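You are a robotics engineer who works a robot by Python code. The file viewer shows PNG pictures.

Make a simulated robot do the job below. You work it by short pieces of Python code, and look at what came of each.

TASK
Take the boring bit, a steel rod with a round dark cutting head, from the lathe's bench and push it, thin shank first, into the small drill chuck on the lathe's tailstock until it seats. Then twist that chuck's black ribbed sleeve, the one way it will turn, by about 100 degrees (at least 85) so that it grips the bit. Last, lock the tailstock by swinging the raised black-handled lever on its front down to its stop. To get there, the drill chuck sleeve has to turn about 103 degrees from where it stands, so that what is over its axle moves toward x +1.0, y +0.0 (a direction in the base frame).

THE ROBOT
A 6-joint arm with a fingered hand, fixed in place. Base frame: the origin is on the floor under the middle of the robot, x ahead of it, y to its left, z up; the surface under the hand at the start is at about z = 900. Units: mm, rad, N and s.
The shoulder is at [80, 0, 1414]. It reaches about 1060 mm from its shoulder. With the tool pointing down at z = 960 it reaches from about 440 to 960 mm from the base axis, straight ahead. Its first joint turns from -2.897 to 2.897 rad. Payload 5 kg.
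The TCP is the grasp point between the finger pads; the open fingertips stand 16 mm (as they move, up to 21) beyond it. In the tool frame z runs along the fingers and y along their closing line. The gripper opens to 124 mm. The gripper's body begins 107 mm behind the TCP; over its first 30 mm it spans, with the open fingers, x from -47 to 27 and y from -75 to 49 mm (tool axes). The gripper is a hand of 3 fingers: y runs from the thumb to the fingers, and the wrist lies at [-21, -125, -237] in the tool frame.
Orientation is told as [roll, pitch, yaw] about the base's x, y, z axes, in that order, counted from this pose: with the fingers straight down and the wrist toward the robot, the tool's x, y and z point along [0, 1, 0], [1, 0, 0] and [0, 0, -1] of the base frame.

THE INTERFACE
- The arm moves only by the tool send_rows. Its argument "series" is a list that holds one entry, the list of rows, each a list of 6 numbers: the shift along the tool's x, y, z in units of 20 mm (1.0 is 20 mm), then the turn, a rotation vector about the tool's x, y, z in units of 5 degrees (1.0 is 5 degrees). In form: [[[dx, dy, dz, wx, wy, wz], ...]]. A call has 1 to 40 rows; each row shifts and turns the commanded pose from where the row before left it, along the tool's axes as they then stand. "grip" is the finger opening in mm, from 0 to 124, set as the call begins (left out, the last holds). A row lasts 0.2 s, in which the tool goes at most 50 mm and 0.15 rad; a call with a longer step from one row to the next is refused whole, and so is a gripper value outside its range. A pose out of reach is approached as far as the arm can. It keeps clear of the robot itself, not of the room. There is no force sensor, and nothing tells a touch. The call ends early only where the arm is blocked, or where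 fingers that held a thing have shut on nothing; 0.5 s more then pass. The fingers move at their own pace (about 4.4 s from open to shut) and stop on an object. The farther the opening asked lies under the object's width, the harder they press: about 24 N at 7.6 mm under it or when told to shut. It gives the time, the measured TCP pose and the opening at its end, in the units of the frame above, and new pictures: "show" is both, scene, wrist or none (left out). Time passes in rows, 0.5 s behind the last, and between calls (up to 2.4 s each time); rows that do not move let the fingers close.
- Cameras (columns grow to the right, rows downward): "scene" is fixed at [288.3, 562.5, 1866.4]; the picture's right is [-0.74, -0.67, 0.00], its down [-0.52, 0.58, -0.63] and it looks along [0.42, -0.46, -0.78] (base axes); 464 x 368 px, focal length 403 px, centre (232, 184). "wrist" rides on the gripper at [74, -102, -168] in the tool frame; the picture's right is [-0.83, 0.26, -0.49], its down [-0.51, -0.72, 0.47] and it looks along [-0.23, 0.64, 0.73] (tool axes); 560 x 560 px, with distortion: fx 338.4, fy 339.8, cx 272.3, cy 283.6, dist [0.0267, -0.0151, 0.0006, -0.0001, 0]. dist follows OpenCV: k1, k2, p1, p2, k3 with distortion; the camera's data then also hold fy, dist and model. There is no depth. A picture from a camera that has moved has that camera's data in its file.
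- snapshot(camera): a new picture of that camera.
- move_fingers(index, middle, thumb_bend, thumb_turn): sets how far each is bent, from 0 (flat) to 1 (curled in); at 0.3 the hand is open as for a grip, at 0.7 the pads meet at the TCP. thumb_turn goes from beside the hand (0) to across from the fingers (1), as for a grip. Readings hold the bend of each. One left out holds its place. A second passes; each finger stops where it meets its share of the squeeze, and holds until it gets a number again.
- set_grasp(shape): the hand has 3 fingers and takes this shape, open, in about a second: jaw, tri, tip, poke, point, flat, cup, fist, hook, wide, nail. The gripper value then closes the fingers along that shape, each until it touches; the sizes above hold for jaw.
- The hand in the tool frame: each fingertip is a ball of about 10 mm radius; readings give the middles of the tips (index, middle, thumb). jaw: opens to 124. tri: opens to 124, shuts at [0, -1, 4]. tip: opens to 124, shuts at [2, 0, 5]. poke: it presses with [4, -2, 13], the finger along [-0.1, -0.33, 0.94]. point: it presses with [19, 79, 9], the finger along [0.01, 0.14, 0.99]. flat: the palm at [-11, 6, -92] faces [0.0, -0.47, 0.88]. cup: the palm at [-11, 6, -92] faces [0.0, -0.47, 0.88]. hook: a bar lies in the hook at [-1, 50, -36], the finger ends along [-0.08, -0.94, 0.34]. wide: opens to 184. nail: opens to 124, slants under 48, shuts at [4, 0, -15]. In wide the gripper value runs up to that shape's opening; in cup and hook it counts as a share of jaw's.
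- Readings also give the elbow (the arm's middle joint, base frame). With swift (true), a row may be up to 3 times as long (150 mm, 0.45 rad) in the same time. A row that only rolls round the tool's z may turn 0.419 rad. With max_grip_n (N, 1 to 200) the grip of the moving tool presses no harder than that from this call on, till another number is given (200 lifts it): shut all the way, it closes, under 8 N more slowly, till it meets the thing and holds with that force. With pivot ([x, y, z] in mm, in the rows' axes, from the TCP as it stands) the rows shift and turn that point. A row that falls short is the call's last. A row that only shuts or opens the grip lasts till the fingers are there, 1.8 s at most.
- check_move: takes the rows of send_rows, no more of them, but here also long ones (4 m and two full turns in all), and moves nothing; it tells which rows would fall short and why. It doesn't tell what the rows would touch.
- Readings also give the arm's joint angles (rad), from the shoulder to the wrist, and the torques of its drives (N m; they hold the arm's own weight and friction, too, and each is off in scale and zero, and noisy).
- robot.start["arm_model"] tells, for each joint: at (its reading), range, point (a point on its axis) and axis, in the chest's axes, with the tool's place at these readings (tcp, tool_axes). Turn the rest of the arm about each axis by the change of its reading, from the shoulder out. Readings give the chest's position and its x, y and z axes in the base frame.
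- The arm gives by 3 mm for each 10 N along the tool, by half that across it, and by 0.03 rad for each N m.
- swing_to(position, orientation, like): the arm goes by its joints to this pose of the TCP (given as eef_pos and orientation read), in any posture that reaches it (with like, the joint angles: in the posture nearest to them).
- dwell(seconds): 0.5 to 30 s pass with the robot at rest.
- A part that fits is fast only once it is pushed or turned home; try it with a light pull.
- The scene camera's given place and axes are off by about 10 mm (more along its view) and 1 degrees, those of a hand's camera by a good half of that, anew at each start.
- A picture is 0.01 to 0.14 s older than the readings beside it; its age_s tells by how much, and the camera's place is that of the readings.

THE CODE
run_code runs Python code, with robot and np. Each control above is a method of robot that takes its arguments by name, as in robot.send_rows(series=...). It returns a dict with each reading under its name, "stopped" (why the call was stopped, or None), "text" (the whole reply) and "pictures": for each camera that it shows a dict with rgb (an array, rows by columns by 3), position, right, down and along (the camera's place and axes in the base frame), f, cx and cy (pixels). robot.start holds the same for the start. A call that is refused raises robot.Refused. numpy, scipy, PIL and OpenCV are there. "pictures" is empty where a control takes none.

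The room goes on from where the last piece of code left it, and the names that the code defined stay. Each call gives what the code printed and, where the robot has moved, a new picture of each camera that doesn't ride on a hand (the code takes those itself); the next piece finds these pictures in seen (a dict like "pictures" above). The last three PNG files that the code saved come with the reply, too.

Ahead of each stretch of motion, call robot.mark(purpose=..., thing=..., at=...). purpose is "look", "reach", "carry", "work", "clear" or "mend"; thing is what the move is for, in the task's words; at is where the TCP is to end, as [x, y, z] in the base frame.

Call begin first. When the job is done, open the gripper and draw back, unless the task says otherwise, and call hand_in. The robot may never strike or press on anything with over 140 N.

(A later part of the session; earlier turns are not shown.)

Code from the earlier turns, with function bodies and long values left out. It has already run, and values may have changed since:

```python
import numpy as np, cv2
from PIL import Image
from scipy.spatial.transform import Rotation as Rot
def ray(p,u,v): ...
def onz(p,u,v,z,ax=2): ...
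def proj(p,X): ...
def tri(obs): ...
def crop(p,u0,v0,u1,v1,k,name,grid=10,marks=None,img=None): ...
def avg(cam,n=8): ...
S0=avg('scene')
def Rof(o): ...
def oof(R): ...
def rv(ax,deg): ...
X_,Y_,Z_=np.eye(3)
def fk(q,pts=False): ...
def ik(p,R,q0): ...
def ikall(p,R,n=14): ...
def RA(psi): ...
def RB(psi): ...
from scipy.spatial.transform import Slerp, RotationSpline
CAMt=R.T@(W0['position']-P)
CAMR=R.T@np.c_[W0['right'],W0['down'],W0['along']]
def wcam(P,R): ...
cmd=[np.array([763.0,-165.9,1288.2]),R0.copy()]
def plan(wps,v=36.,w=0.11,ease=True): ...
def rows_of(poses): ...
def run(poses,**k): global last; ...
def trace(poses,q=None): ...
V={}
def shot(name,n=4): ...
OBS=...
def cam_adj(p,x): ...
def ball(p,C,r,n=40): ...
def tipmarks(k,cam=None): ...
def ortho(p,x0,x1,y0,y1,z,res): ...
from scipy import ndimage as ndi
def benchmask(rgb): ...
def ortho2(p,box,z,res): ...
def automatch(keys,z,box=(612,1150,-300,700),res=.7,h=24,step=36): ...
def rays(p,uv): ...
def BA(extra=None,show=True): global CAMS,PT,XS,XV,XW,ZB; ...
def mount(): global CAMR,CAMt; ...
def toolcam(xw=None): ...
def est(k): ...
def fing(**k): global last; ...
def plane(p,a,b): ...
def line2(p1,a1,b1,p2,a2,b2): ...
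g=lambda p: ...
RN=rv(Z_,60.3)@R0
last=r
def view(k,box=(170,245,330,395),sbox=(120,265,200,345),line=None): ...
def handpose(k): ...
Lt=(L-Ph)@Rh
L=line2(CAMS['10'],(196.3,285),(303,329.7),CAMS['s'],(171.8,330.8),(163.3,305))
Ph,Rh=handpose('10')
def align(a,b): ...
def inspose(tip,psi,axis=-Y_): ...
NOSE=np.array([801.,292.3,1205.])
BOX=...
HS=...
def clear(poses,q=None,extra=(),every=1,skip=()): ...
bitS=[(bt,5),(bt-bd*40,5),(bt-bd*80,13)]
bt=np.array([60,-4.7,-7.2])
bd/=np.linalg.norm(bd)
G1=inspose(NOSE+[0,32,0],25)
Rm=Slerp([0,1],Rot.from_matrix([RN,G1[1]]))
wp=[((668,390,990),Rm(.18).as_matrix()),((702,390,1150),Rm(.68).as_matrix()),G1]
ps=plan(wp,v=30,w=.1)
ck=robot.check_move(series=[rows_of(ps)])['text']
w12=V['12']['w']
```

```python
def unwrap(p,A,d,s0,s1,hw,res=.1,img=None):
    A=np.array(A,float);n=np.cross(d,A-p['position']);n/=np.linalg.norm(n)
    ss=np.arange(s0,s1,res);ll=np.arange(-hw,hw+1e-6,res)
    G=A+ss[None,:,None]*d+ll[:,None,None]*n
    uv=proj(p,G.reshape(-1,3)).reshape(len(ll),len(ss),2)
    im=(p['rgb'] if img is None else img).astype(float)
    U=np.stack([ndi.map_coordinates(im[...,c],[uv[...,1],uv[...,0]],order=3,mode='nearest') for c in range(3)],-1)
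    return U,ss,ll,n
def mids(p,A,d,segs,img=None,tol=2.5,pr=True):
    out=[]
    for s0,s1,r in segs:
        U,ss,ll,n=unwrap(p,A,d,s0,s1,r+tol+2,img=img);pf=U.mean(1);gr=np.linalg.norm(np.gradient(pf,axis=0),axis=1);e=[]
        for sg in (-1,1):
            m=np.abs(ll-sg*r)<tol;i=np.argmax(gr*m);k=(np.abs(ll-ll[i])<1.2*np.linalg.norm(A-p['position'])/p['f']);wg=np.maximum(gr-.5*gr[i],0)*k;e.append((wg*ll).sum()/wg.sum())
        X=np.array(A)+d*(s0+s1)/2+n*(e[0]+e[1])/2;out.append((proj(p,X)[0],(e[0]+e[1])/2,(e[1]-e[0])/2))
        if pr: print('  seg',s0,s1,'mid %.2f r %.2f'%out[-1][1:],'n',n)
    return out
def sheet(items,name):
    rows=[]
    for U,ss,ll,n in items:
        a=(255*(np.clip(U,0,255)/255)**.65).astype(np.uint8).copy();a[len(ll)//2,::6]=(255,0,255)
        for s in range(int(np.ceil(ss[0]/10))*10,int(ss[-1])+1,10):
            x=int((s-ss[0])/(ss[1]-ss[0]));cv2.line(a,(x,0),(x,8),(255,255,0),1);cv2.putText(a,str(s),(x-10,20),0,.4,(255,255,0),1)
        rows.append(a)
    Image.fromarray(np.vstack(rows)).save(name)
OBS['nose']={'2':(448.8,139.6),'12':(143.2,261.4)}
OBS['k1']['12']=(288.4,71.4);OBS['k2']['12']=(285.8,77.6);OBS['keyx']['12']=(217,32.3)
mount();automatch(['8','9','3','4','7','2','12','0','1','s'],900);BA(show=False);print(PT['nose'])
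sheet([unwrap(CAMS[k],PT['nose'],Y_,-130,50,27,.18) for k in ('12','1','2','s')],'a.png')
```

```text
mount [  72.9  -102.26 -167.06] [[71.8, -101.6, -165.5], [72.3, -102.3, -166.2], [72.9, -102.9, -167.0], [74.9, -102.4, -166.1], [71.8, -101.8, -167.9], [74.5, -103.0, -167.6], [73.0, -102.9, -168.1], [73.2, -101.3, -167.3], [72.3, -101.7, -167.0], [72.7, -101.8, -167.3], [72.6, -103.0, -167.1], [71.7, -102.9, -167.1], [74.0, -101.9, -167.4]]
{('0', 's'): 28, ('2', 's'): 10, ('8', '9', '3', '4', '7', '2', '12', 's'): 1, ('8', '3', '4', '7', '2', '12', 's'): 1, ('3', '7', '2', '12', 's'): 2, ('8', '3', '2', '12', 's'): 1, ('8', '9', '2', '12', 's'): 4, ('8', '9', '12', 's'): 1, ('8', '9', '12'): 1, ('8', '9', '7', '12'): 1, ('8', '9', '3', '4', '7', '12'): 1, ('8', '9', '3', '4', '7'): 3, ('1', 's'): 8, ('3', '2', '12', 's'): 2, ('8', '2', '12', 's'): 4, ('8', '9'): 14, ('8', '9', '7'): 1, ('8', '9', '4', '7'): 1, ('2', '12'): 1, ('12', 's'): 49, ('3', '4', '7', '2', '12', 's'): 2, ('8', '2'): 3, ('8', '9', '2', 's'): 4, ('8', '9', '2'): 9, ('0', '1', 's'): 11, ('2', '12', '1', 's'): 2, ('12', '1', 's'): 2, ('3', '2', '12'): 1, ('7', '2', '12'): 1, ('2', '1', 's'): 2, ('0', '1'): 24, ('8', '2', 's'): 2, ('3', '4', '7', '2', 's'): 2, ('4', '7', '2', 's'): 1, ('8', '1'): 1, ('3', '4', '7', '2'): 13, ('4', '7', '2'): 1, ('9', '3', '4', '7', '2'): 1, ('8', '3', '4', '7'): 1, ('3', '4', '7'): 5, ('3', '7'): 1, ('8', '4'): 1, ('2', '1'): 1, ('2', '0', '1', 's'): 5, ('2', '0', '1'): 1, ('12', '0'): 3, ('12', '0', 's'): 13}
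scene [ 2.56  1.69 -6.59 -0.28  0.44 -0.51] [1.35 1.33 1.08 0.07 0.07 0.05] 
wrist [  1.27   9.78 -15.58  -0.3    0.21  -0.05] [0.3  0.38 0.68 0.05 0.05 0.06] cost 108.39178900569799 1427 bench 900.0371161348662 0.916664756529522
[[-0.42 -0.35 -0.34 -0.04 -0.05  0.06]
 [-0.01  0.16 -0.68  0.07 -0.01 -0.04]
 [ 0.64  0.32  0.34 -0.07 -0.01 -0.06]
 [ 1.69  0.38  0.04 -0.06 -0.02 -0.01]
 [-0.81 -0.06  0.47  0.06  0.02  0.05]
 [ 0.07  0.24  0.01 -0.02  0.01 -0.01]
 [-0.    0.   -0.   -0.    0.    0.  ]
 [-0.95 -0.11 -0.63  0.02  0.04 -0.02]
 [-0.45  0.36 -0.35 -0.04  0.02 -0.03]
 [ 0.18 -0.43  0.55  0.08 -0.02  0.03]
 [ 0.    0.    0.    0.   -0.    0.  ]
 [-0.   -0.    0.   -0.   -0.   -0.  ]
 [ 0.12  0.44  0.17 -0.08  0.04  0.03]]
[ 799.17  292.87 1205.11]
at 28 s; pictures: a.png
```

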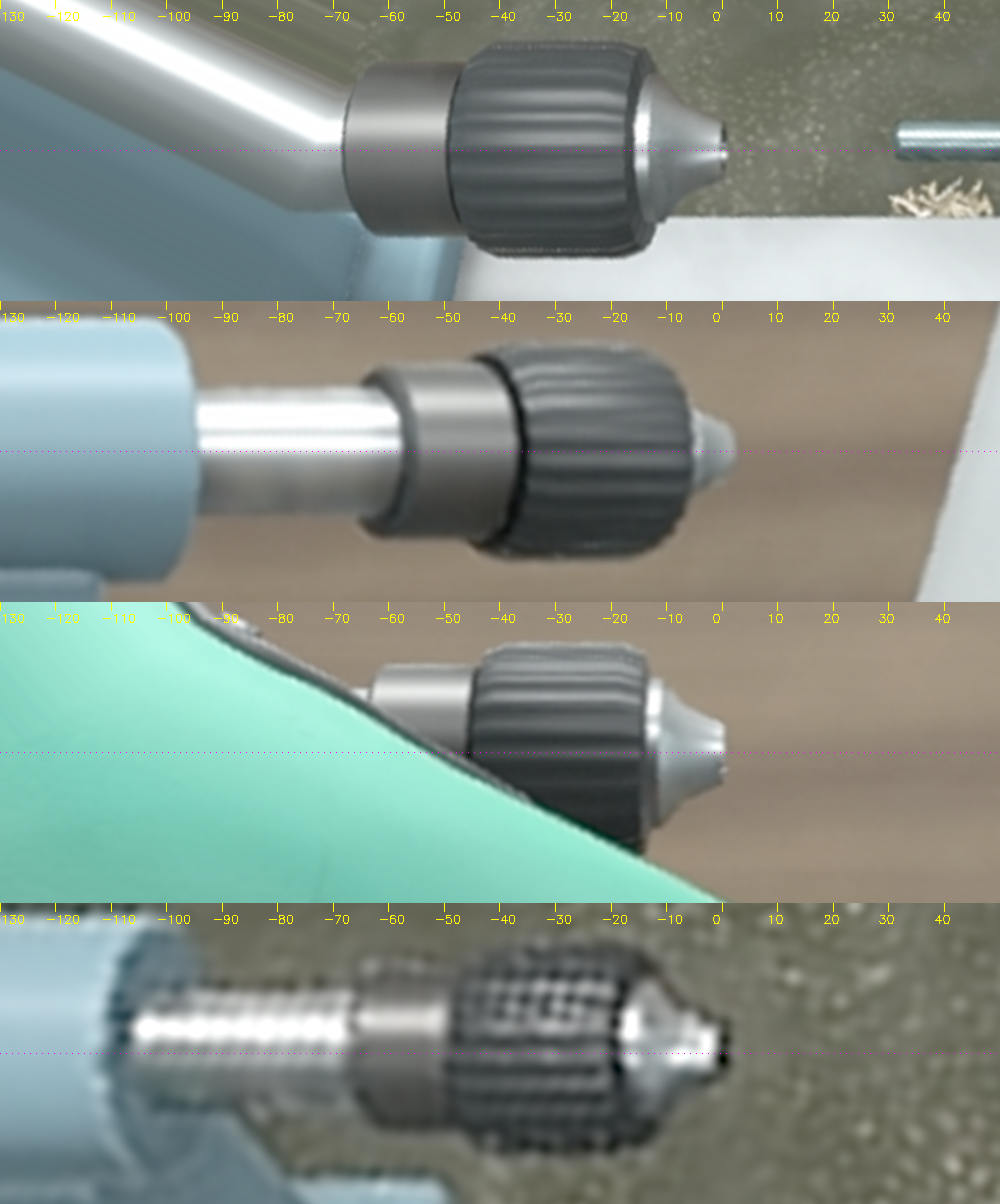

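```python
NOSE=PT['nose'].copy()
CS=[(-58,-51,15.6),(-38,-28,19.3),(-28,-19,19.3),(-4,-1.5,6.3)]
for k in ('12','1','s'): print(k);mids(CAMS[k],NOSE,Y_,CS[:3] if k!='12' else CS)
def bitmids(k,segs=((-10,-2,3.5),(-25,-15,3.5),(-42,-32,3.5))):
    t=toolcam();return mids(t,bt,bd,segs,img=V[k]['w']['rgb'],tol=1.3)
for k in ('10','11','12'): print(k);bitmids(k)
robot.mark(purpose='carry',thing='boring bit',at=[812,362,1209])
ps=[inspose(NOSE*np.array([1,1,1])+np.array([1.8*(1-t),31.4-21.4*t,0]),25-40*t) for t in (.05,.16,.3,.44,.58,.72,.85,.95,1)]
clear(ps,extra=bitS[1:],every=4);ck=robot.check_move(series=[rows_of(ps)])['text'];print(ck)
if 'every row' in ck:
    run(ps)
    w,s=view('13',box=(120,215,300,365),sbox=(90,140,180,230),line=np.linspace((195,286.3),(303,330),6))
    sheet([unwrap(CAMS['13'],NOSE,Y_,-70,90,24,.15),unwrap(CAMS['s'],NOSE,Y_,-70,90,24,.15,img=s['rgb'])],'c.png')
```

```text
12
  seg -58 -51 mid -0.11 r 15.73 n [-0.86  0.   -0.51]
  seg -38 -28 mid -0.18 r 19.61 n [-0.86  0.   -0.51]
  seg -28 -19 mid -0.13 r 19.58 n [-0.86  0.   -0.51]
  seg -4 -1.5 mid 0.34 r 6.01 n [-0.86  0.   -0.51]
1
  seg -58 -51 mid 0.33 r 15.46 n [-0.38  0.   -0.92]
  seg -38 -28 mid 0.61 r 19.03 n [-0.38  0.   -0.92]
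  seg -28 -19 mid 0.49 r 19.03 n [-0.38  0.   -0.92]
s
  seg -58 -51 mid -0.65 r 14.95 n [-0.79  0.   -0.61]
  seg -38 -28 mid -0.51 r 18.73 n [-0.79  0.   -0.61]
  seg -28 -19 mid -0.86 r 19.09 n [-0.79  0.   -0.61]
10
  seg -10 -2 mid 0.63 r 2.42 n [-0.13 -0.82  0.55]
  seg -25 -15 mid 0.74 r 2.55 n [-0.13 -0.82  0.55]
  seg -42 -32 mid 0.57 r 2.34 n [-0.13 -0.82  0.55]
11
  seg -10 -2 mid 0.32 r 2.92 n [-0.13 -0.82  0.55]
  seg -25 -15 mid 0.83 r 2.57 n [-0.13 -0.82  0.55]
  seg -42 -32 mid 0.83 r 2.54 n [-0.13 -0.82  0.55]
12
  seg -10 -2 mid -0.04 r 2.81 n [-0.13 -0.82  0.55]
  seg -25 -15 mid -0.20 r 2.77 n [-0.13 -0.82  0.55]
  seg -42 -32 mid -0.42 r 2.72 n [-0.13 -0.82  0.55]
0 [ 813.  382. 1201.] [-0.63  1.03  0.    1.14 -0.32 -1.74 -2.5 ] e0.0 dq0.05 clear 64 h0 bed
4 [ 813.  371. 1205.] [-0.68  0.8   0.    1.41 -0.53 -1.47 -2.48] e0.0 dq0.09 clear 52 h0 bed
8 [ 812.  362. 1209.] [-0.7   0.65  0.    1.48 -0.73 -1.17 -2.37] e0.0 dq0.04 clear 38 h2 bed
every row is in reach
fingertips at the last pose, as now bent (base frame): [[800.0, 358.0, 1194.0], [747.0, 381.0, 1196.0], [792.0, 359.0, 1216.0]]
stopped None t 30.4 pos [810.6, 361.6, 1207.4] err [-0.95 -0.47 -1.74] rot err deg [0.06 0.14 0.07] w 3.7
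 tips [[5.8, 10.0, -14.4], [-12.9, -4.5, -68.0], [3.2, -13.7, -17.2]] bend [0.75, 0.99, 0.51, 1.0] 
 q [-0.696, 0.651, 0.0, 1.487, -0.724, -1.176, -2.37] tau [0.79, 30.52, 0.1, 8.06, -1.19, 1.66, -0.04]
read [ 810.6  361.6 1207.4] cam [ 810.41  360.83 1206.83] fk [ 811.38  361.05 1209.96] cmd [ 811.55  362.07 1209.14] rot [ 0.12  0.13 -0.01]
at 30 s; pictures: scene, a.png, b.png, c.png
```

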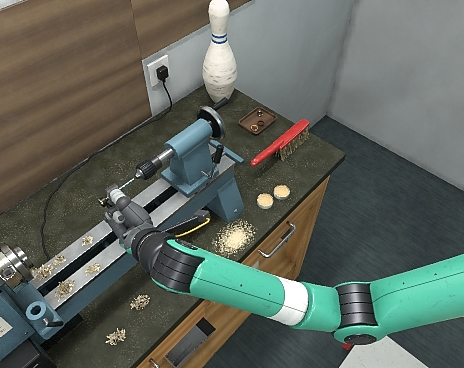

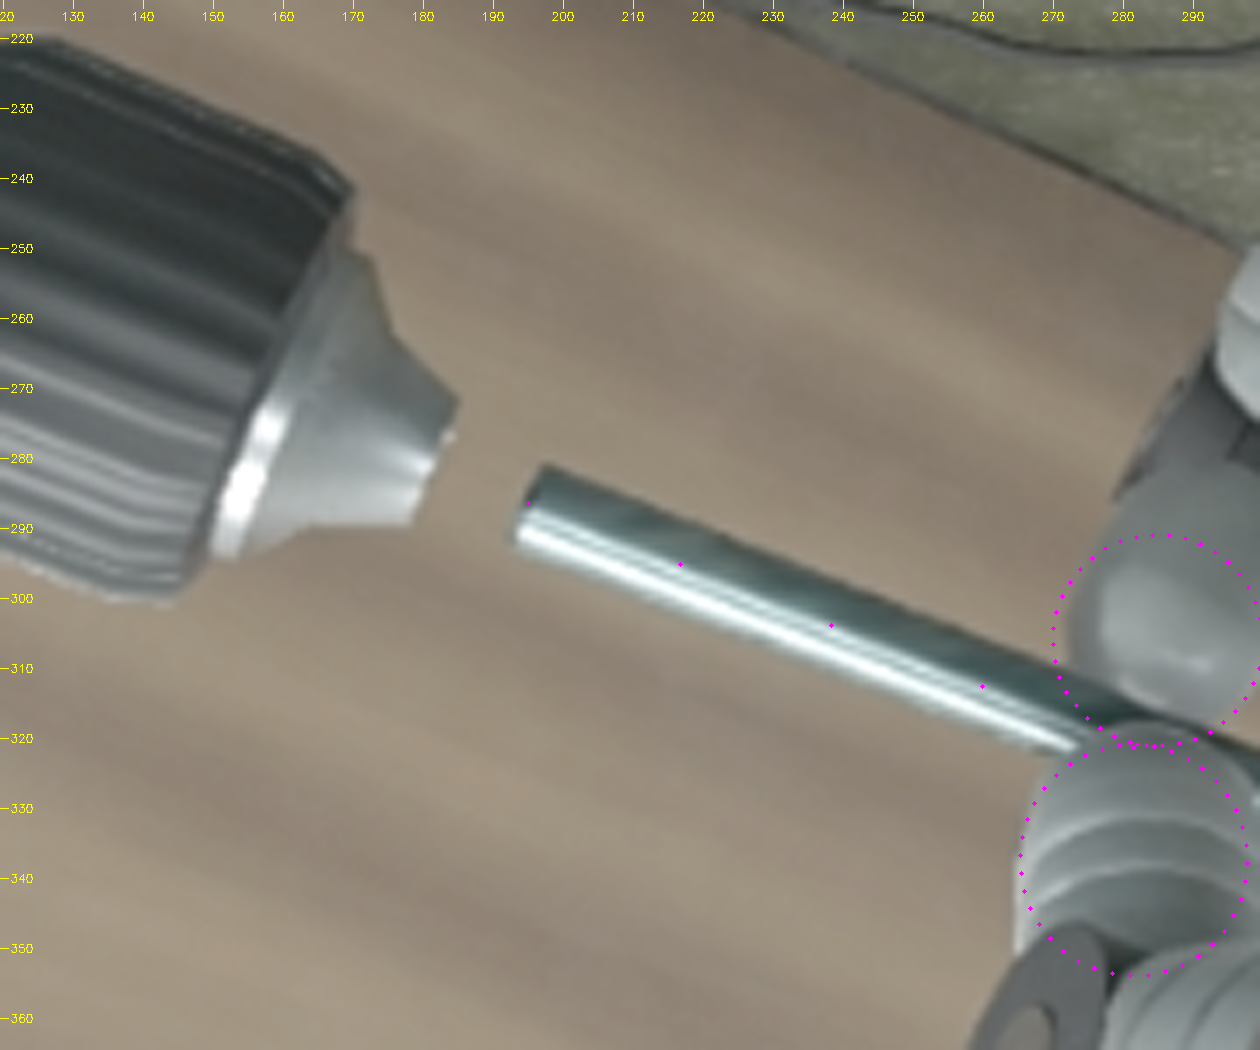

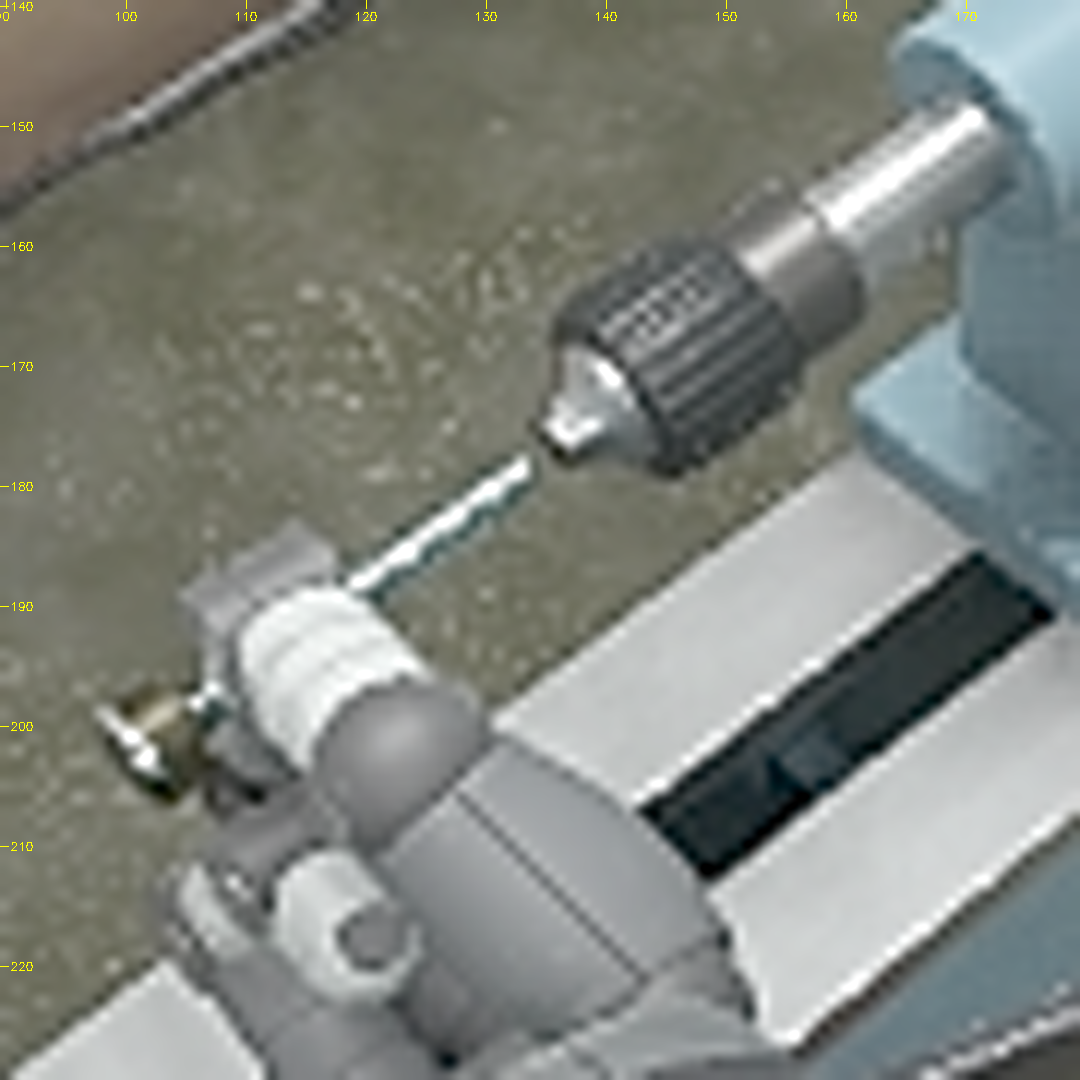

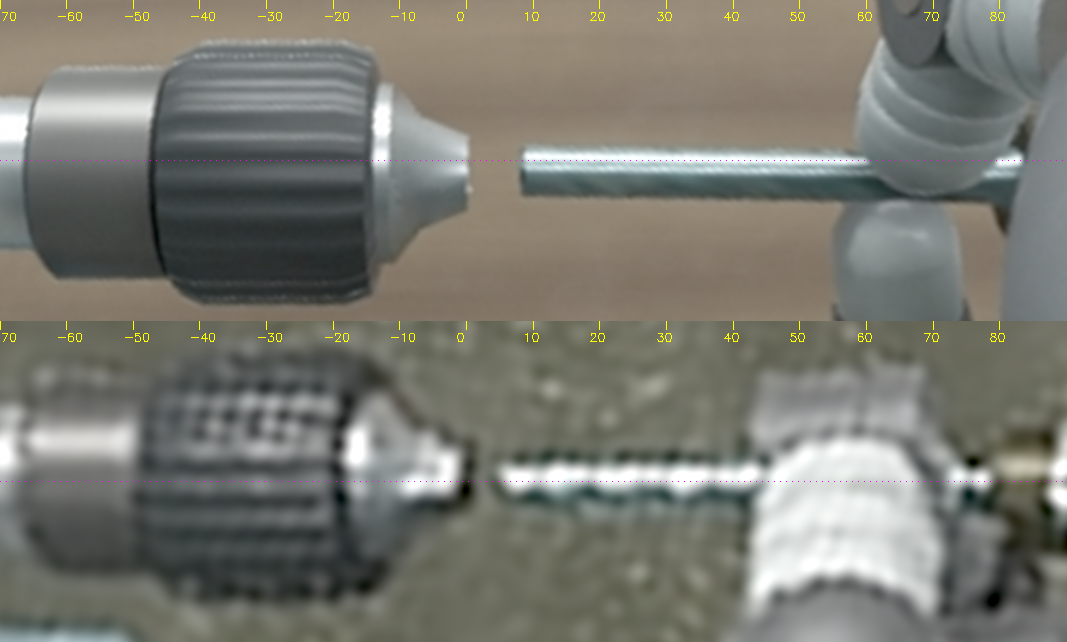

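```python
def est(k,pr=True):
    v=V[k];w=v.get('w_raw',v['w']);M=np.c_[w['right'],w['down'],w['along']]@CAMR.T;f=fk(v['q'])
    R=Rot.from_matrix([M,v['R'],f[1]]).mean().as_matrix();Pc=w['position']-R@CAMt
    if pr: print('read',v['P'],'cam',Pc,'fk',f[0],'cmd',v['cP'],'rot',np.degrees(Rot.from_matrix(R@v['cR'].T).as_rotvec()))
    return (v['P']+.8*Pc+.5*f[0])/2.3,R
def fuse():
    for k,v in V.items():
        if 'w_raw' not in v:
            v['w_raw']=v['w'];p=wcam(*est(k,False));p['rgb']=v['w_raw']['rgb'];v['w']=p
AX={}
for k,segs in (('12',CS[:3]),('1',CS[:3]+[(-128,-110,23.5),(-90,-70,11.3)]),('s',CS[:3])):
    AX[k]=[m[0] for m in mids(CAMS[k],NOSE,Y_,segs,pr=False)]
A13=NOSE+np.array([-.33,0,-.94])*1.8
print('chuck 13');AX['13']=[m[0] for m in mids(CAMS['13'],A13,Y_,CS,tol=1.5)]
print('bit 13');mb=mids(CAMS['13'],A13,Y_,[(10,20,4.2),(25,35,4.2),(42,52,4.2)],tol=1.1)
fuse();OBS['nose']['13']=(181.7,280.3)
for k in V: CAMS[k]=cam_adj(V[k]['w'],XW)
automatch(['8','9','10','3','4','7','2','12','13','0','1','s'],900)
def axres(C,Q):
    r=[]
    for k,L in AX.items():
        p=C[k];n=np.cross(Y_,Q['nose']-p['position']);n/=np.linalg.norm(n)
        r+=[(ray(p,*uv)[1]@n)*p['f']/.4 for uv in L]
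    return np.array(r)
BA(axres,show=False);print(PT['nose'])
for k in ('10','12','13'): print(k,handpose(k)[0])
L=line2(CAMS['10'],(196.3,285),(303,329.7),CAMS['s'],(171.8,330.8),(163.3,305));Ph,Rh=handpose('10');print(L,(L-Ph)@Rh)
Ph,Rh=handpose('13');print('tip',Ph+Rh@bt,Rh@bd)
S13=avg('scene',24);dif=np.clip(128+(S13['rgb'].astype(float)-S0['rgb'])*2,0,255)
sheet([unwrap(CAMS['s'],PT['nose'],Y_,-70,110,24,.15,img=S13['rgb']),unwrap(CAMS['s'],PT['nose'],Y_,-70,110,24,.15,img=dif)],'c.png')
import matplotlib;matplotlib.use('Agg');import matplotlib.pyplot as plt
fig,ax=plt.subplots(2,1,figsize=(11,9))
for s0,s1 in ((10,25),(25,41),(82,90)):
    U,ss,ll,n=unwrap(CAMS['s'],PT['nose'],Y_,s0,s1,16,.1,img=S13['rgb'].astype(float)-S0['rgb']);ax[0].plot(ll,U.mean(1)[:,0],label='R%d'%s0);ax[0].plot(ll,3*(U.mean(1)[:,2]-U.mean(1)[:,0]),'--',label='B-R%d'%s0)
for s0,s1 in ((-90,-70),(-60,-52),(-38,-22)):
    U,ss,ll,n=unwrap(CAMS['s'],PT['nose'],Y_,s0,s1,26,.1,img=S13['rgb']);ax[1].plot(ll,U.mean(1)[:,0],label='R%d'%s0);ax[1].plot(ll,3*(U.mean(1)[:,2]-U.mean(1)[:,0]),'--',label='B-R%d'%s0)
for a_ in ax:a_.grid();a_.legend()
plt.tight_layout();plt.savefig('d.png')
```

```text
chuck 13
  seg -58 -51 mid 0.05 r 15.94 n [-0.32  0.   -0.95]
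  seg -38 -28 mid 0.41 r 19.44 n [-0.32  0.   -0.95]
  seg -28 -19 mid 0.40 r 19.44 n [-0.32  0.   -0.95]
  seg -4 -1.5 mid 0.12 r 6.72 n [-0.32  0.   -0.95]
bit 13
  seg 10 20 mid 0.39 r 3.34 n [-0.32  0.   -0.95]
  seg 25 35 mid 0.56 r 3.37 n [-0.32  0.   -0.95]
  seg 42 52 mid 0.75 r 3.47 n [-0.32  0.   -0.95]
{('0', 's'): 28, ('2', 's'): 4, ('8', '9', '10', '3', '4', '7', '2', '12', 's'): 1, ('8', '3', '4', '7', '2', '12', 's'): 1, ('3', '7', '2', '12', 's'): 3, ('8', '3', '2', '12', 's'): 1, ('8', '9', '10', '2', '12', 's'): 4, ('8', '9', '10', '12', 's'): 1, ('8', '9', '10', '12'): 1, ('8', '9', '10', '7', '12'): 1, ('8', '9', '10', '3', '4', '7', '12'): 2, ('8', '9', '10', '3', '4', '7'): 2, ('1', 's'): 7, ('3', '2', '12', 's'): 1, ('8', '2', '12', 's'): 4, ('8', '9', '10'): 14, ('8', '9', '10', '7'): 1, ('8', '9', '10', '4', '7'): 1, ('2', '12'): 1, ('12', 's'): 37, ('2', '12', 's'): 1, ('3', '4', '7', '2', '12', 's'): 2, ('8', '2'): 3, ('8', '9', '10', '2', 's'): 4, ('8', '9', '10', '2'): 9, ('0', '1', 's'): 11, ('2', '12', '1', 's'): 2, ('12', '1', 's'): 2, ('3', '2', '12'): 1, ('7', '2', '12'): 1, ('2', '13'): 1, ('2', '0', '1', 's'): 7, ('0', '1'): 23, ('2', '1', 's'): 2, ('8', '2', 's'): 2, ('3', '4', '7', '2', 's'): 2, ('4', '7', '2', 's'): 1, ('2', '13', 's'): 4, ('8', '1'): 1, ('3', '4', '7', '2'): 13, ('4', '7', '2'): 1, ('9', '10', '3', '4', '7', '2'): 1, ('8', '3', '4', '7'): 1, ('3', '4', '7'): 5, ('3', '7'): 1, ('8', '4'): 1, ('2', '0', '1'): 2, ('12', '0'): 3, ('12', '0', 's'): 8, ('12', '13', 's'): 11, ('12', '13', '0', 's'): 5}
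scene [ 1.74  2.37 -6.33 -0.26  0.46 -0.49] [1.22 1.2  0.99 0.06 0.06 0.05] 
wrist [  1.13   9.92 -14.92  -0.3    0.22  -0.04] [0.25 0.29 0.57 0.04 0.04 0.05] cost 110.48336307307581 1580 bench 899.542360633826 0.72989015146248
[[-0.4  -0.35  0.04 -0.02 -0.02  0.06]
 [ 0.03  0.33 -0.67  0.02 -0.   -0.  ]
 [ 0.34  0.17  0.15 -0.06  0.02 -0.02]
 [ 0.84  0.08  0.04 -0.   -0.04 -0.04]
 [-0.13  0.27  0.4   0.    0.    0.03]
 [-0.11  0.14 -0.03 -0.01 -0.01 -0.  ]
 [-0.   -0.    0.    0.   -0.   -0.  ]
 [-0.67 -0.36 -0.3   0.04  0.06  0.  ]
 [-0.04  0.3  -0.05 -0.03  0.02 -0.01]
 [ 0.36 -0.4   0.55  0.03 -0.03  0.02]
 [-0.23  0.25 -0.06 -0.   -0.01  0.03]
 [ 0.    0.    0.   -0.    0.    0.  ]
 [ 0.1   0.33 -0.07 -0.06  0.05 -0.04]
 [-0.32  0.23 -0.36  0.01 -0.05 -0.02]]
[ 800.07  293.06 1204.57]
10 [653.05 389.56 894.48]
12 [ 813.04  383.9  1199.92]
13 [ 810.62  360.78 1208.21]
[[598.29 414.4  902.11]
 [662.46 385.09 909.16]] [[ 59.86  -5.4   -7.8 ]
 [-10.44   0.77 -14.65]]
tip [ 798.19  301.6  1204.12] [-0. -1. -0.]
Traceback (most recent call last):
  File "code34", line 32, in <module>
    import matplotlib;matplotlib.use('Agg');import matplotlib.pyplot as plt
    ^^^^^^^^^^^^^^^^^
ModuleNotFoundError: No module named 'matplotlib'
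at 30 s; pictures: c.png
```

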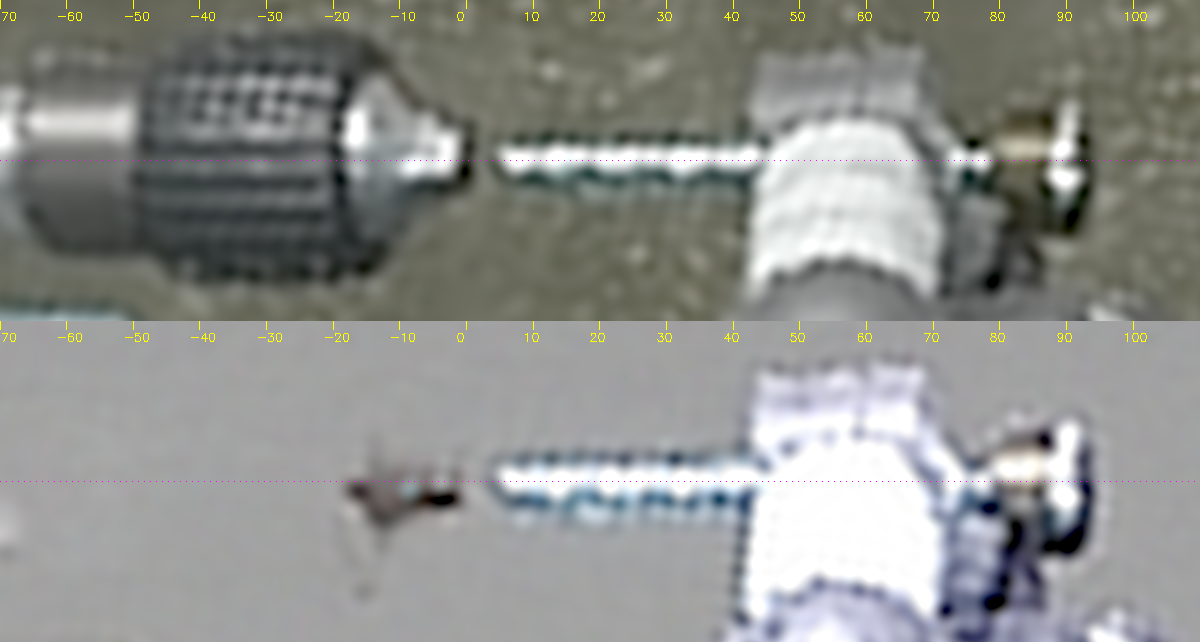

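```python
NOSE=PT['nose'].copy()
def nudge(d,rot=(0,0,0),n=2):
    tip=cmd[0]+cmd[1]@bt;out=[]
    for i in range(1,n+1):
        R=Rot.from_rotvec(np.radians(rot)*i/n).as_matrix()@cmd[1];out.append((tip+np.array(d)*i/n-R@bt,R))
    return out
def check(k,bs=((6,16),(20,30),(34,44))):
    w=avg('wrist',4);s=avg('scene',10)
    V[k]=dict(w=w,s=s,P=np.array(last['eef_pos']),R=Rof(last['orientation']),cP=cmd[0].copy(),cR=cmd[1].copy(),tips=np.array(last['fingertips']),q=np.array(last['joint angles']))
    P_,R_=est(k);print('fused-cmd',P_-cmd[0]);fuse();c=cam_adj(V[k]['w'],XW)
    n=np.cross(Y_,NOSE-c['position']);n/=np.linalg.norm(n)
    m=mids(c,NOSE,Y_,CS[:1],tol=2.5,pr=False);c['position']=c['position']-n*m[0][1];CAMS[k]=c;print('cam shift',m[0][1])
    mids(c,NOSE,Y_,CS,tol=1.5);print(' bit');mids(c,NOSE,Y_,[(a,b,4.2) for a,b in bs],tol=1.3)
    sheet([unwrap(c,NOSE,Y_,-60,100,22,.125),unwrap(CAMS['s'],NOSE,Y_,-60,100,22,.125,img=s['rgb'])],'c.png')
    crop(w,150,230,330,360,6,'a.png',img=g(w),marks=np.linspace((195,286.3),(303,330),6))
run(nudge((1.85,-6.2,-.4),rot=(.6,0,-.2)))
check('14')
```

```text
stopped None t 31.0 pos [814.0, 354.2, 1207.1] err [ 0.39 -1.58 -2.26] rot err deg [0.26 0.07 0.14] w 3.7
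 tips [[5.8, 10.0, -14.4], [-12.9, -4.5, -68.0], [3.2, -13.7, -17.2]] bend [0.75, 0.99, 0.51, 1.0] 
 q [-0.684, 0.644, 0.0, 1.497, -0.709, -1.169, -2.372] tau [0.84, 30.75, 0.12, 8.08, -1.11, 1.72, -0.08]
read [ 814.   354.2 1207.1] cam [ 813.05  353.14 1206.31] fk [ 814.04  354.58 1208.59] cmd [ 813.61  355.78 1209.36] rot [0.24 0.08 0.2 ]
fused-cmd [ 0.07 -1.87 -2.21]
cam shift -0.035854808510197955
  seg -58 -51 mid -0.02 r 15.95 n [-0.32  0.   -0.95]
  seg -38 -28 mid 0.35 r 19.45 n [-0.32  0.   -0.95]
  seg -28 -19 mid 0.33 r 19.49 n [-0.32  0.   -0.95]
  seg -4 -1.5 mid 0.11 r 6.83 n [-0.32  0.   -0.95]
 bit
  seg 6 16 mid 0.83 r 3.37 n [-0.32  0.   -0.95]
  seg 20 30 mid 0.84 r 3.38 n [-0.32  0.   -0.95]
  seg 34 44 mid 0.88 r 3.41 n [-0.32  0.   -0.95]
at 31 s; pictures: scene, c.png, a.png
```

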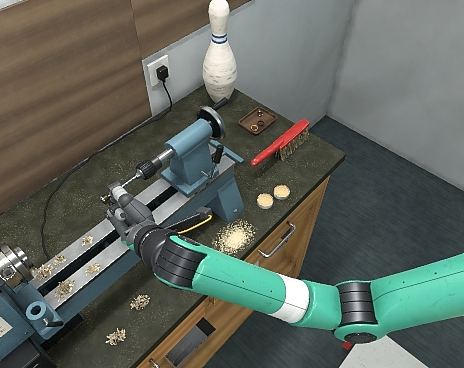

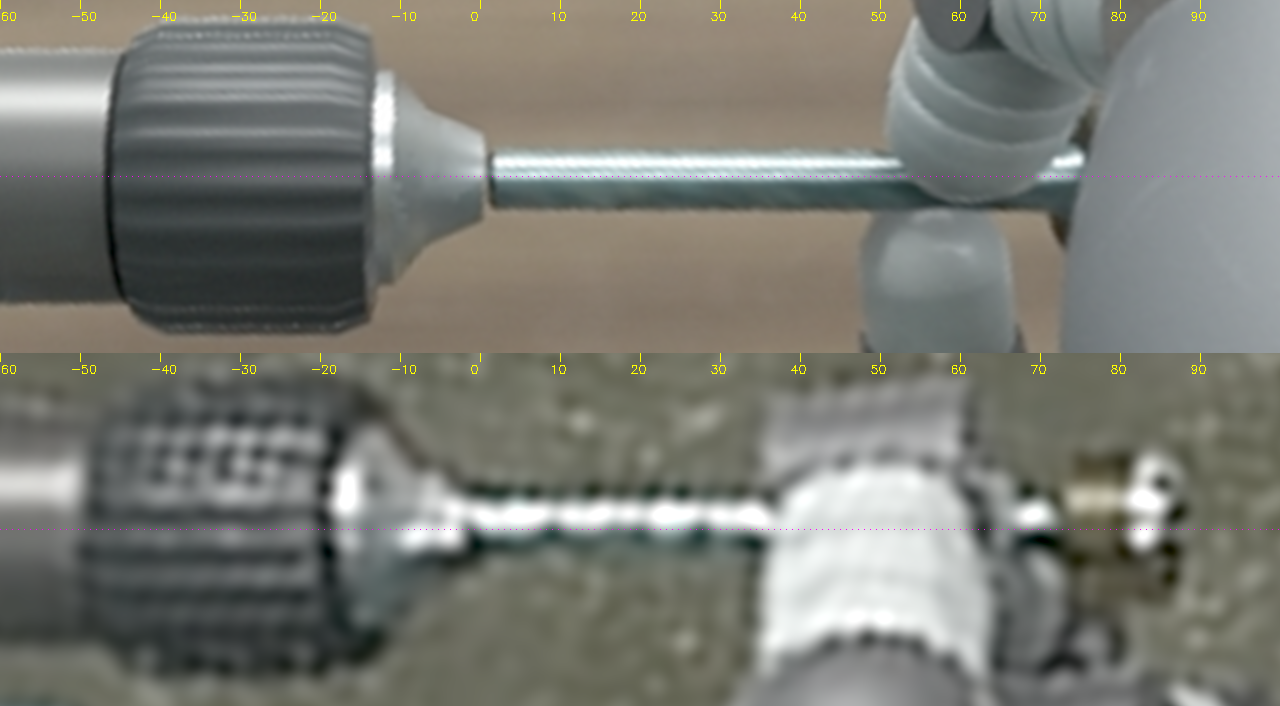

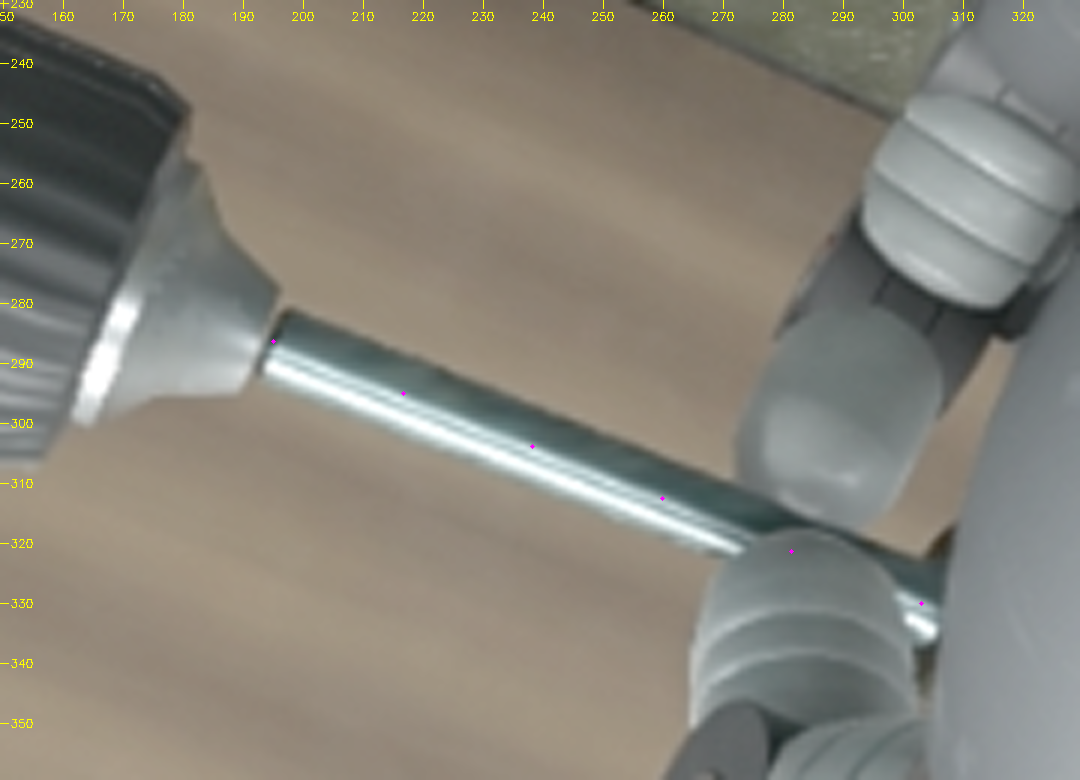

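```python
robot.mark(purpose='work',thing='boring bit into the drill chuck',at=[813,325,1207])
run(nudge((-.1,-8,.4),n=3))
check('15',bs=((4,12),(16,24),(28,36)))
```

```text
stopped None t 31.9 pos [813.3, 347.9, 1208.6] err [-0.21  0.12 -1.16] rot err deg [0.2  0.1  0.13] w 3.7
 tips [[5.8, 10.0, -14.4], [-12.9, -4.5, -68.0], [3.2, -13.7, -17.2]] bend [0.75, 0.99, 0.51, 1.0] 
 q [-0.675, 0.635, 0.0, 1.515, -0.7, -1.173, -2.384] tau [1.05, 31.13, -0.19, 8.11, -1.19, 1.7, 0.01]
read [ 813.3  347.9 1208.6] cam [ 813.48  347.91 1206.86] fk [ 814.02  347.14 1208.74] cmd [ 813.51  347.78 1209.76] rot [0.17 0.07 0.18]
fused-cmd [ 0.01 -0.04 -1.73]
cam shift -0.2866090379268442
  seg -58 -51 mid 0.01 r 16.00 n [-0.32  0.   -0.95]
  seg -38 -28 mid 0.39 r 19.50 n [-0.32  0.   -0.95]
  seg -28 -19 mid 0.40 r 19.49 n [-0.32  0.   -0.95]
  seg -4 -1.5 mid 0.16 r 6.72 n [-0.32  0.   -0.95]
 bit
  seg 4 12 mid 0.38 r 3.37 n [-0.32  0.   -0.95]
  seg 16 24 mid 0.39 r 3.33 n [-0.32  0.   -0.95]
  seg 28 36 mid 0.45 r 3.29 n [-0.32  0.   -0.95]
at 32 s; pictures: scene, c.png, a.png
```

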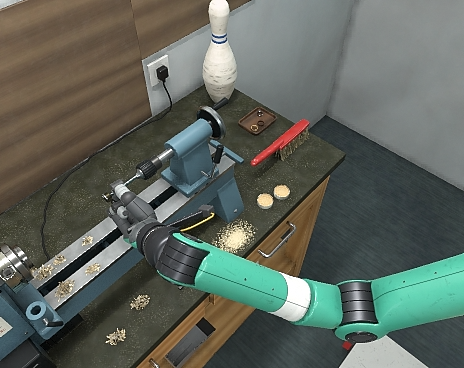

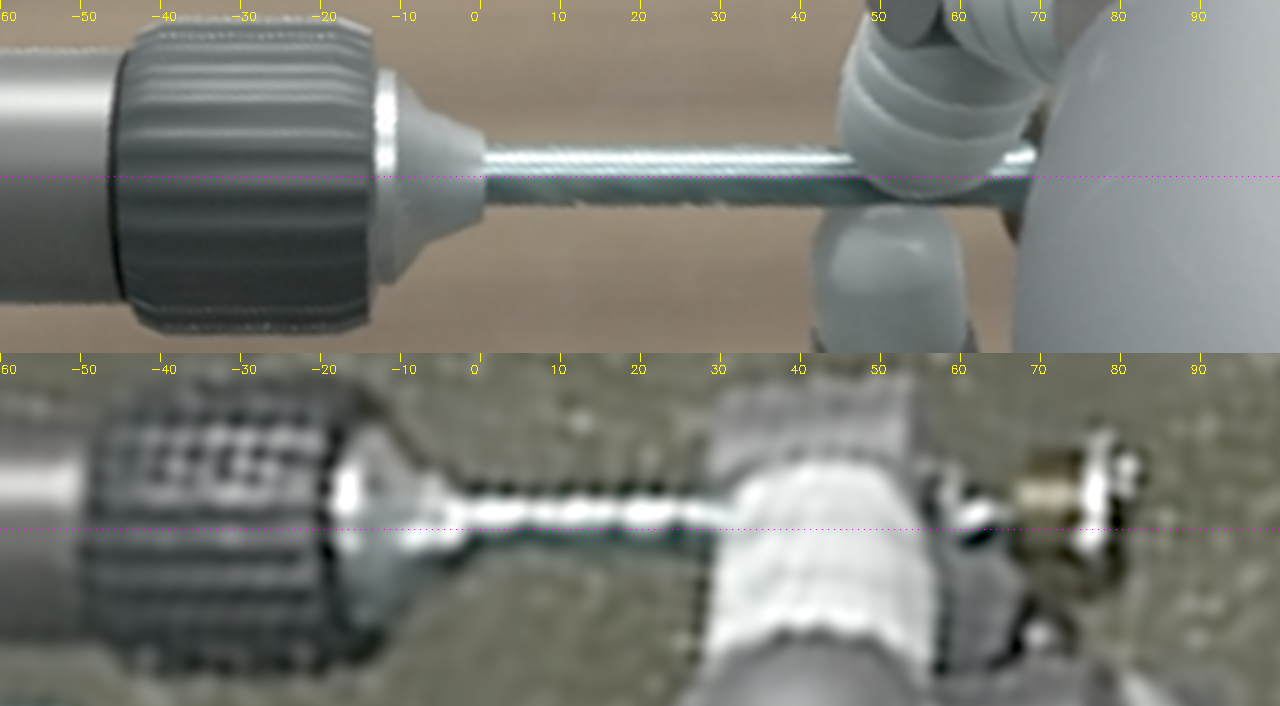

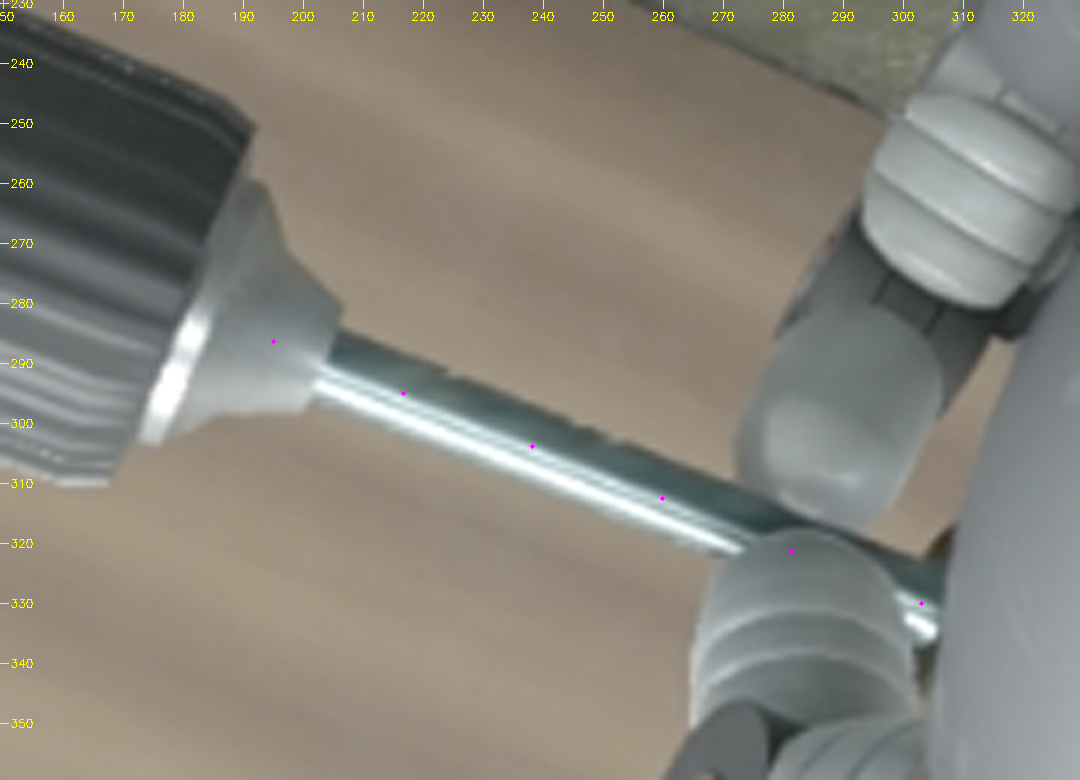

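```python
run(nudge((-.3,-13,0),n=4))
check('16',bs=((3,10),(12,19),(20,27)))
```

```text
stopped None t 33.0 pos [813.6, 334.9, 1208.0] err [ 0.39  0.12 -1.76] rot err deg [0.16 0.21 0.19] w 3.7
 tips [[5.8, 10.0, -14.4], [-12.9, -4.5, -68.0], [3.2, -13.7, -17.2]] bend [0.75, 0.99, 0.51, 1.0] 
 q [-0.658, 0.618, 0.0, 1.546, -0.681, -1.175, -2.407] tau [0.74, 30.31, -0.29, 8.44, -1.14, 1.69, -0.04]
read [ 813.6  334.9 1208. ] cam [ 813.72  333.7  1206.4 ] fk [ 814.29  334.57 1208.45] cmd [ 813.21  334.78 1209.76] rot [0.18 0.15 0.17]
fused-cmd [ 0.58 -0.37 -2.22]
cam shift 0.27566254135616486
  seg -58 -51 mid -0.01 r 16.00 n [-0.32  0.   -0.95]
  seg -38 -28 mid 0.38 r 19.52 n [-0.32  0.   -0.95]
  seg -28 -19 mid 0.38 r 19.51 n [-0.32  0.   -0.95]
  seg -4 -1.5 mid 0.15 r 6.90 n [-0.32  0.   -0.95]
 bit
  seg 3 10 mid 0.45 r 3.34 n [-0.32  0.   -0.95]
  seg 12 19 mid 0.41 r 3.28 n [-0.32  0.   -0.95]
  seg 20 27 mid 0.37 r 3.27 n [-0.32  0.   -0.95]
at 33 s; pictures: scene, c.png, a.png
```

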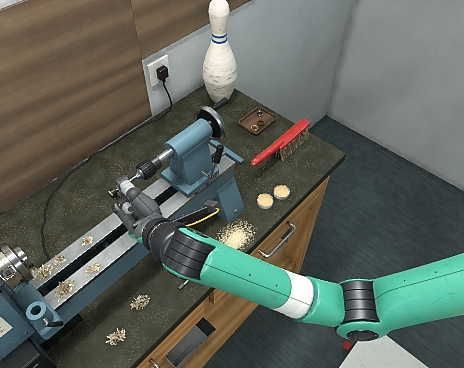

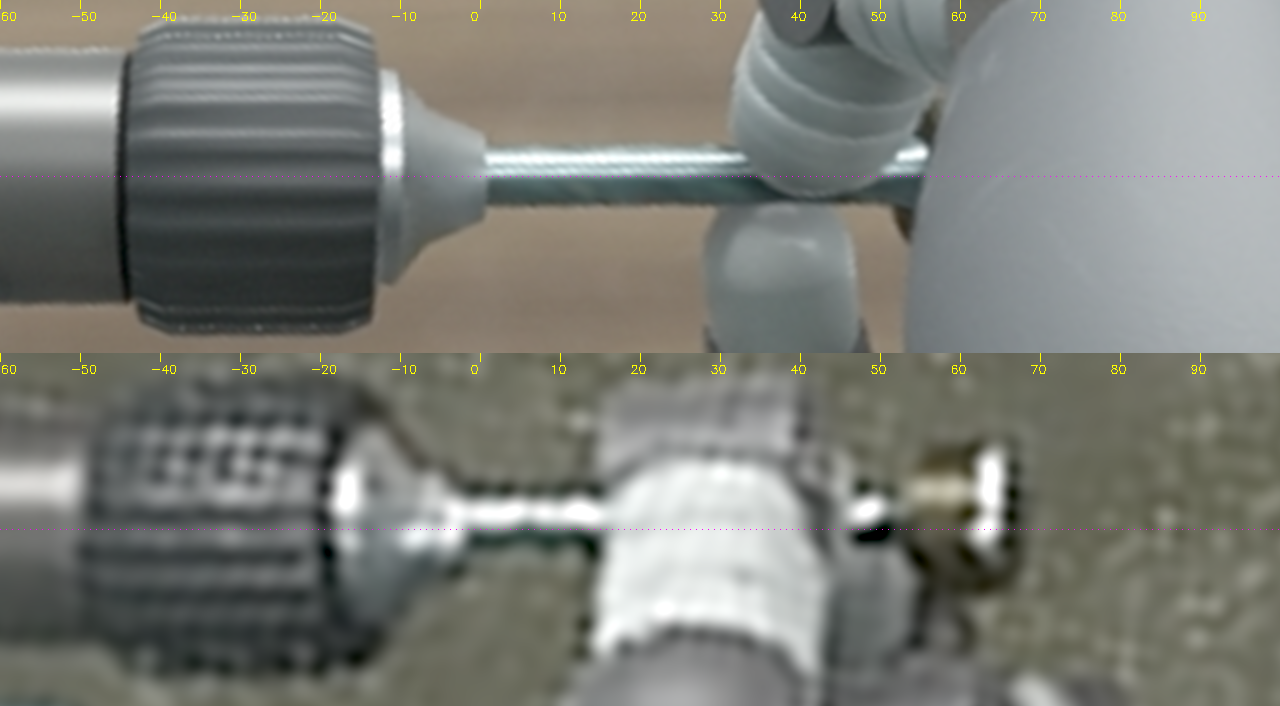

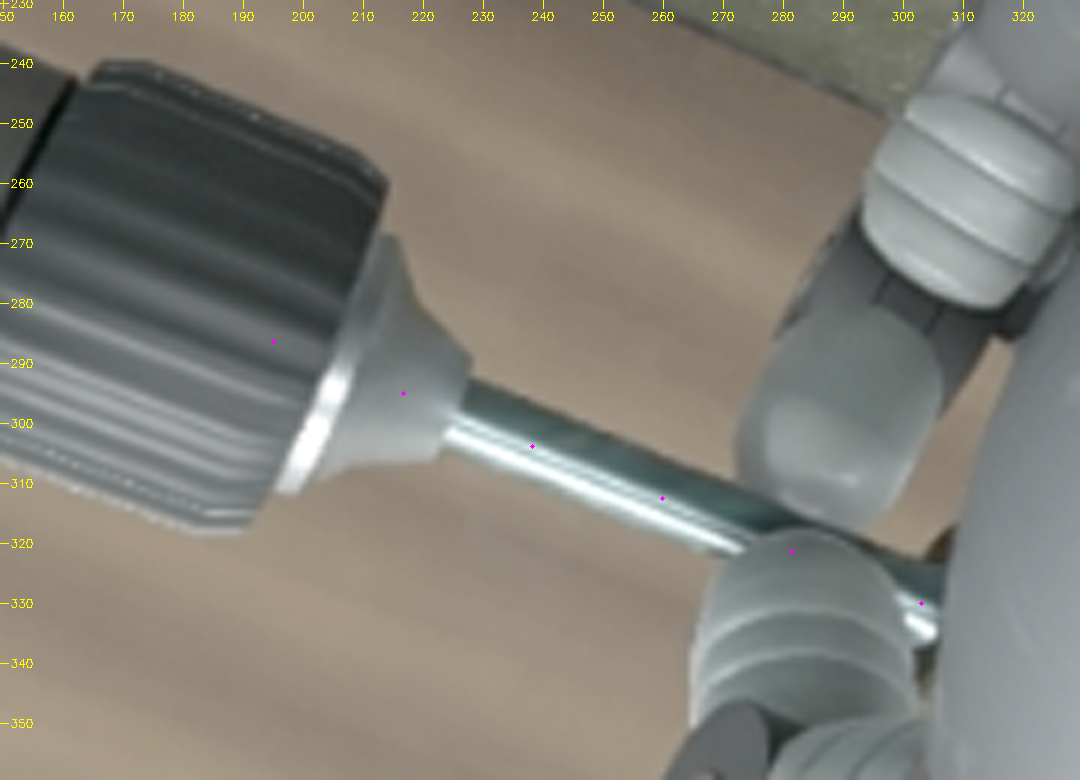

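```python
run(nudge((-.2,-8,0),n=3))
check('17',bs=((3,9),(11,18)))
```

```text
stopped None t 34.0 pos [812.9, 328.5, 1208.2] err [-0.11  1.72 -1.56] rot err deg [0.2  0.1  0.19] w 3.7
 tips [[5.8, 11.2, -15.6], [-12.9, -4.5, -68.0], [3.2, -13.7, -17.2]] bend [0.75, 0.99, 0.51, 1.0] 
 q [-0.649, 0.607, 0.0, 1.567, -0.67, -1.178, -2.421] tau [2.76, 29.76, 0.3, 8.84, -1.66, 1.4, 0.03]
read [ 812.9  328.5 1208.2] cam [ 812.2   326.35 1206.41] fk [ 813.42  327.35 1208.65] cmd [ 813.01  326.78 1209.76] rot [0.19 0.12 0.21]
fused-cmd [-0.24  0.72 -2.08]
cam shift 0.9483232082511508
  seg -58 -51 mid -0.02 r 15.98 n [-0.33  0.   -0.95]
  seg -38 -28 mid 0.40 r 19.45 n [-0.33  0.   -0.95]
  seg -28 -19 mid 0.41 r 19.46 n [-0.33  0.   -0.95]
  seg -4 -1.5 mid 0.18 r 6.56 n [-0.33  0.   -0.95]
 bit
  seg 3 9 mid 0.07 r 3.31 n [-0.33  0.   -0.95]
  seg 11 18 mid -0.05 r 3.27 n [-0.33  0.   -0.95]
at 34 s; pictures: scene, c.png, a.png
```

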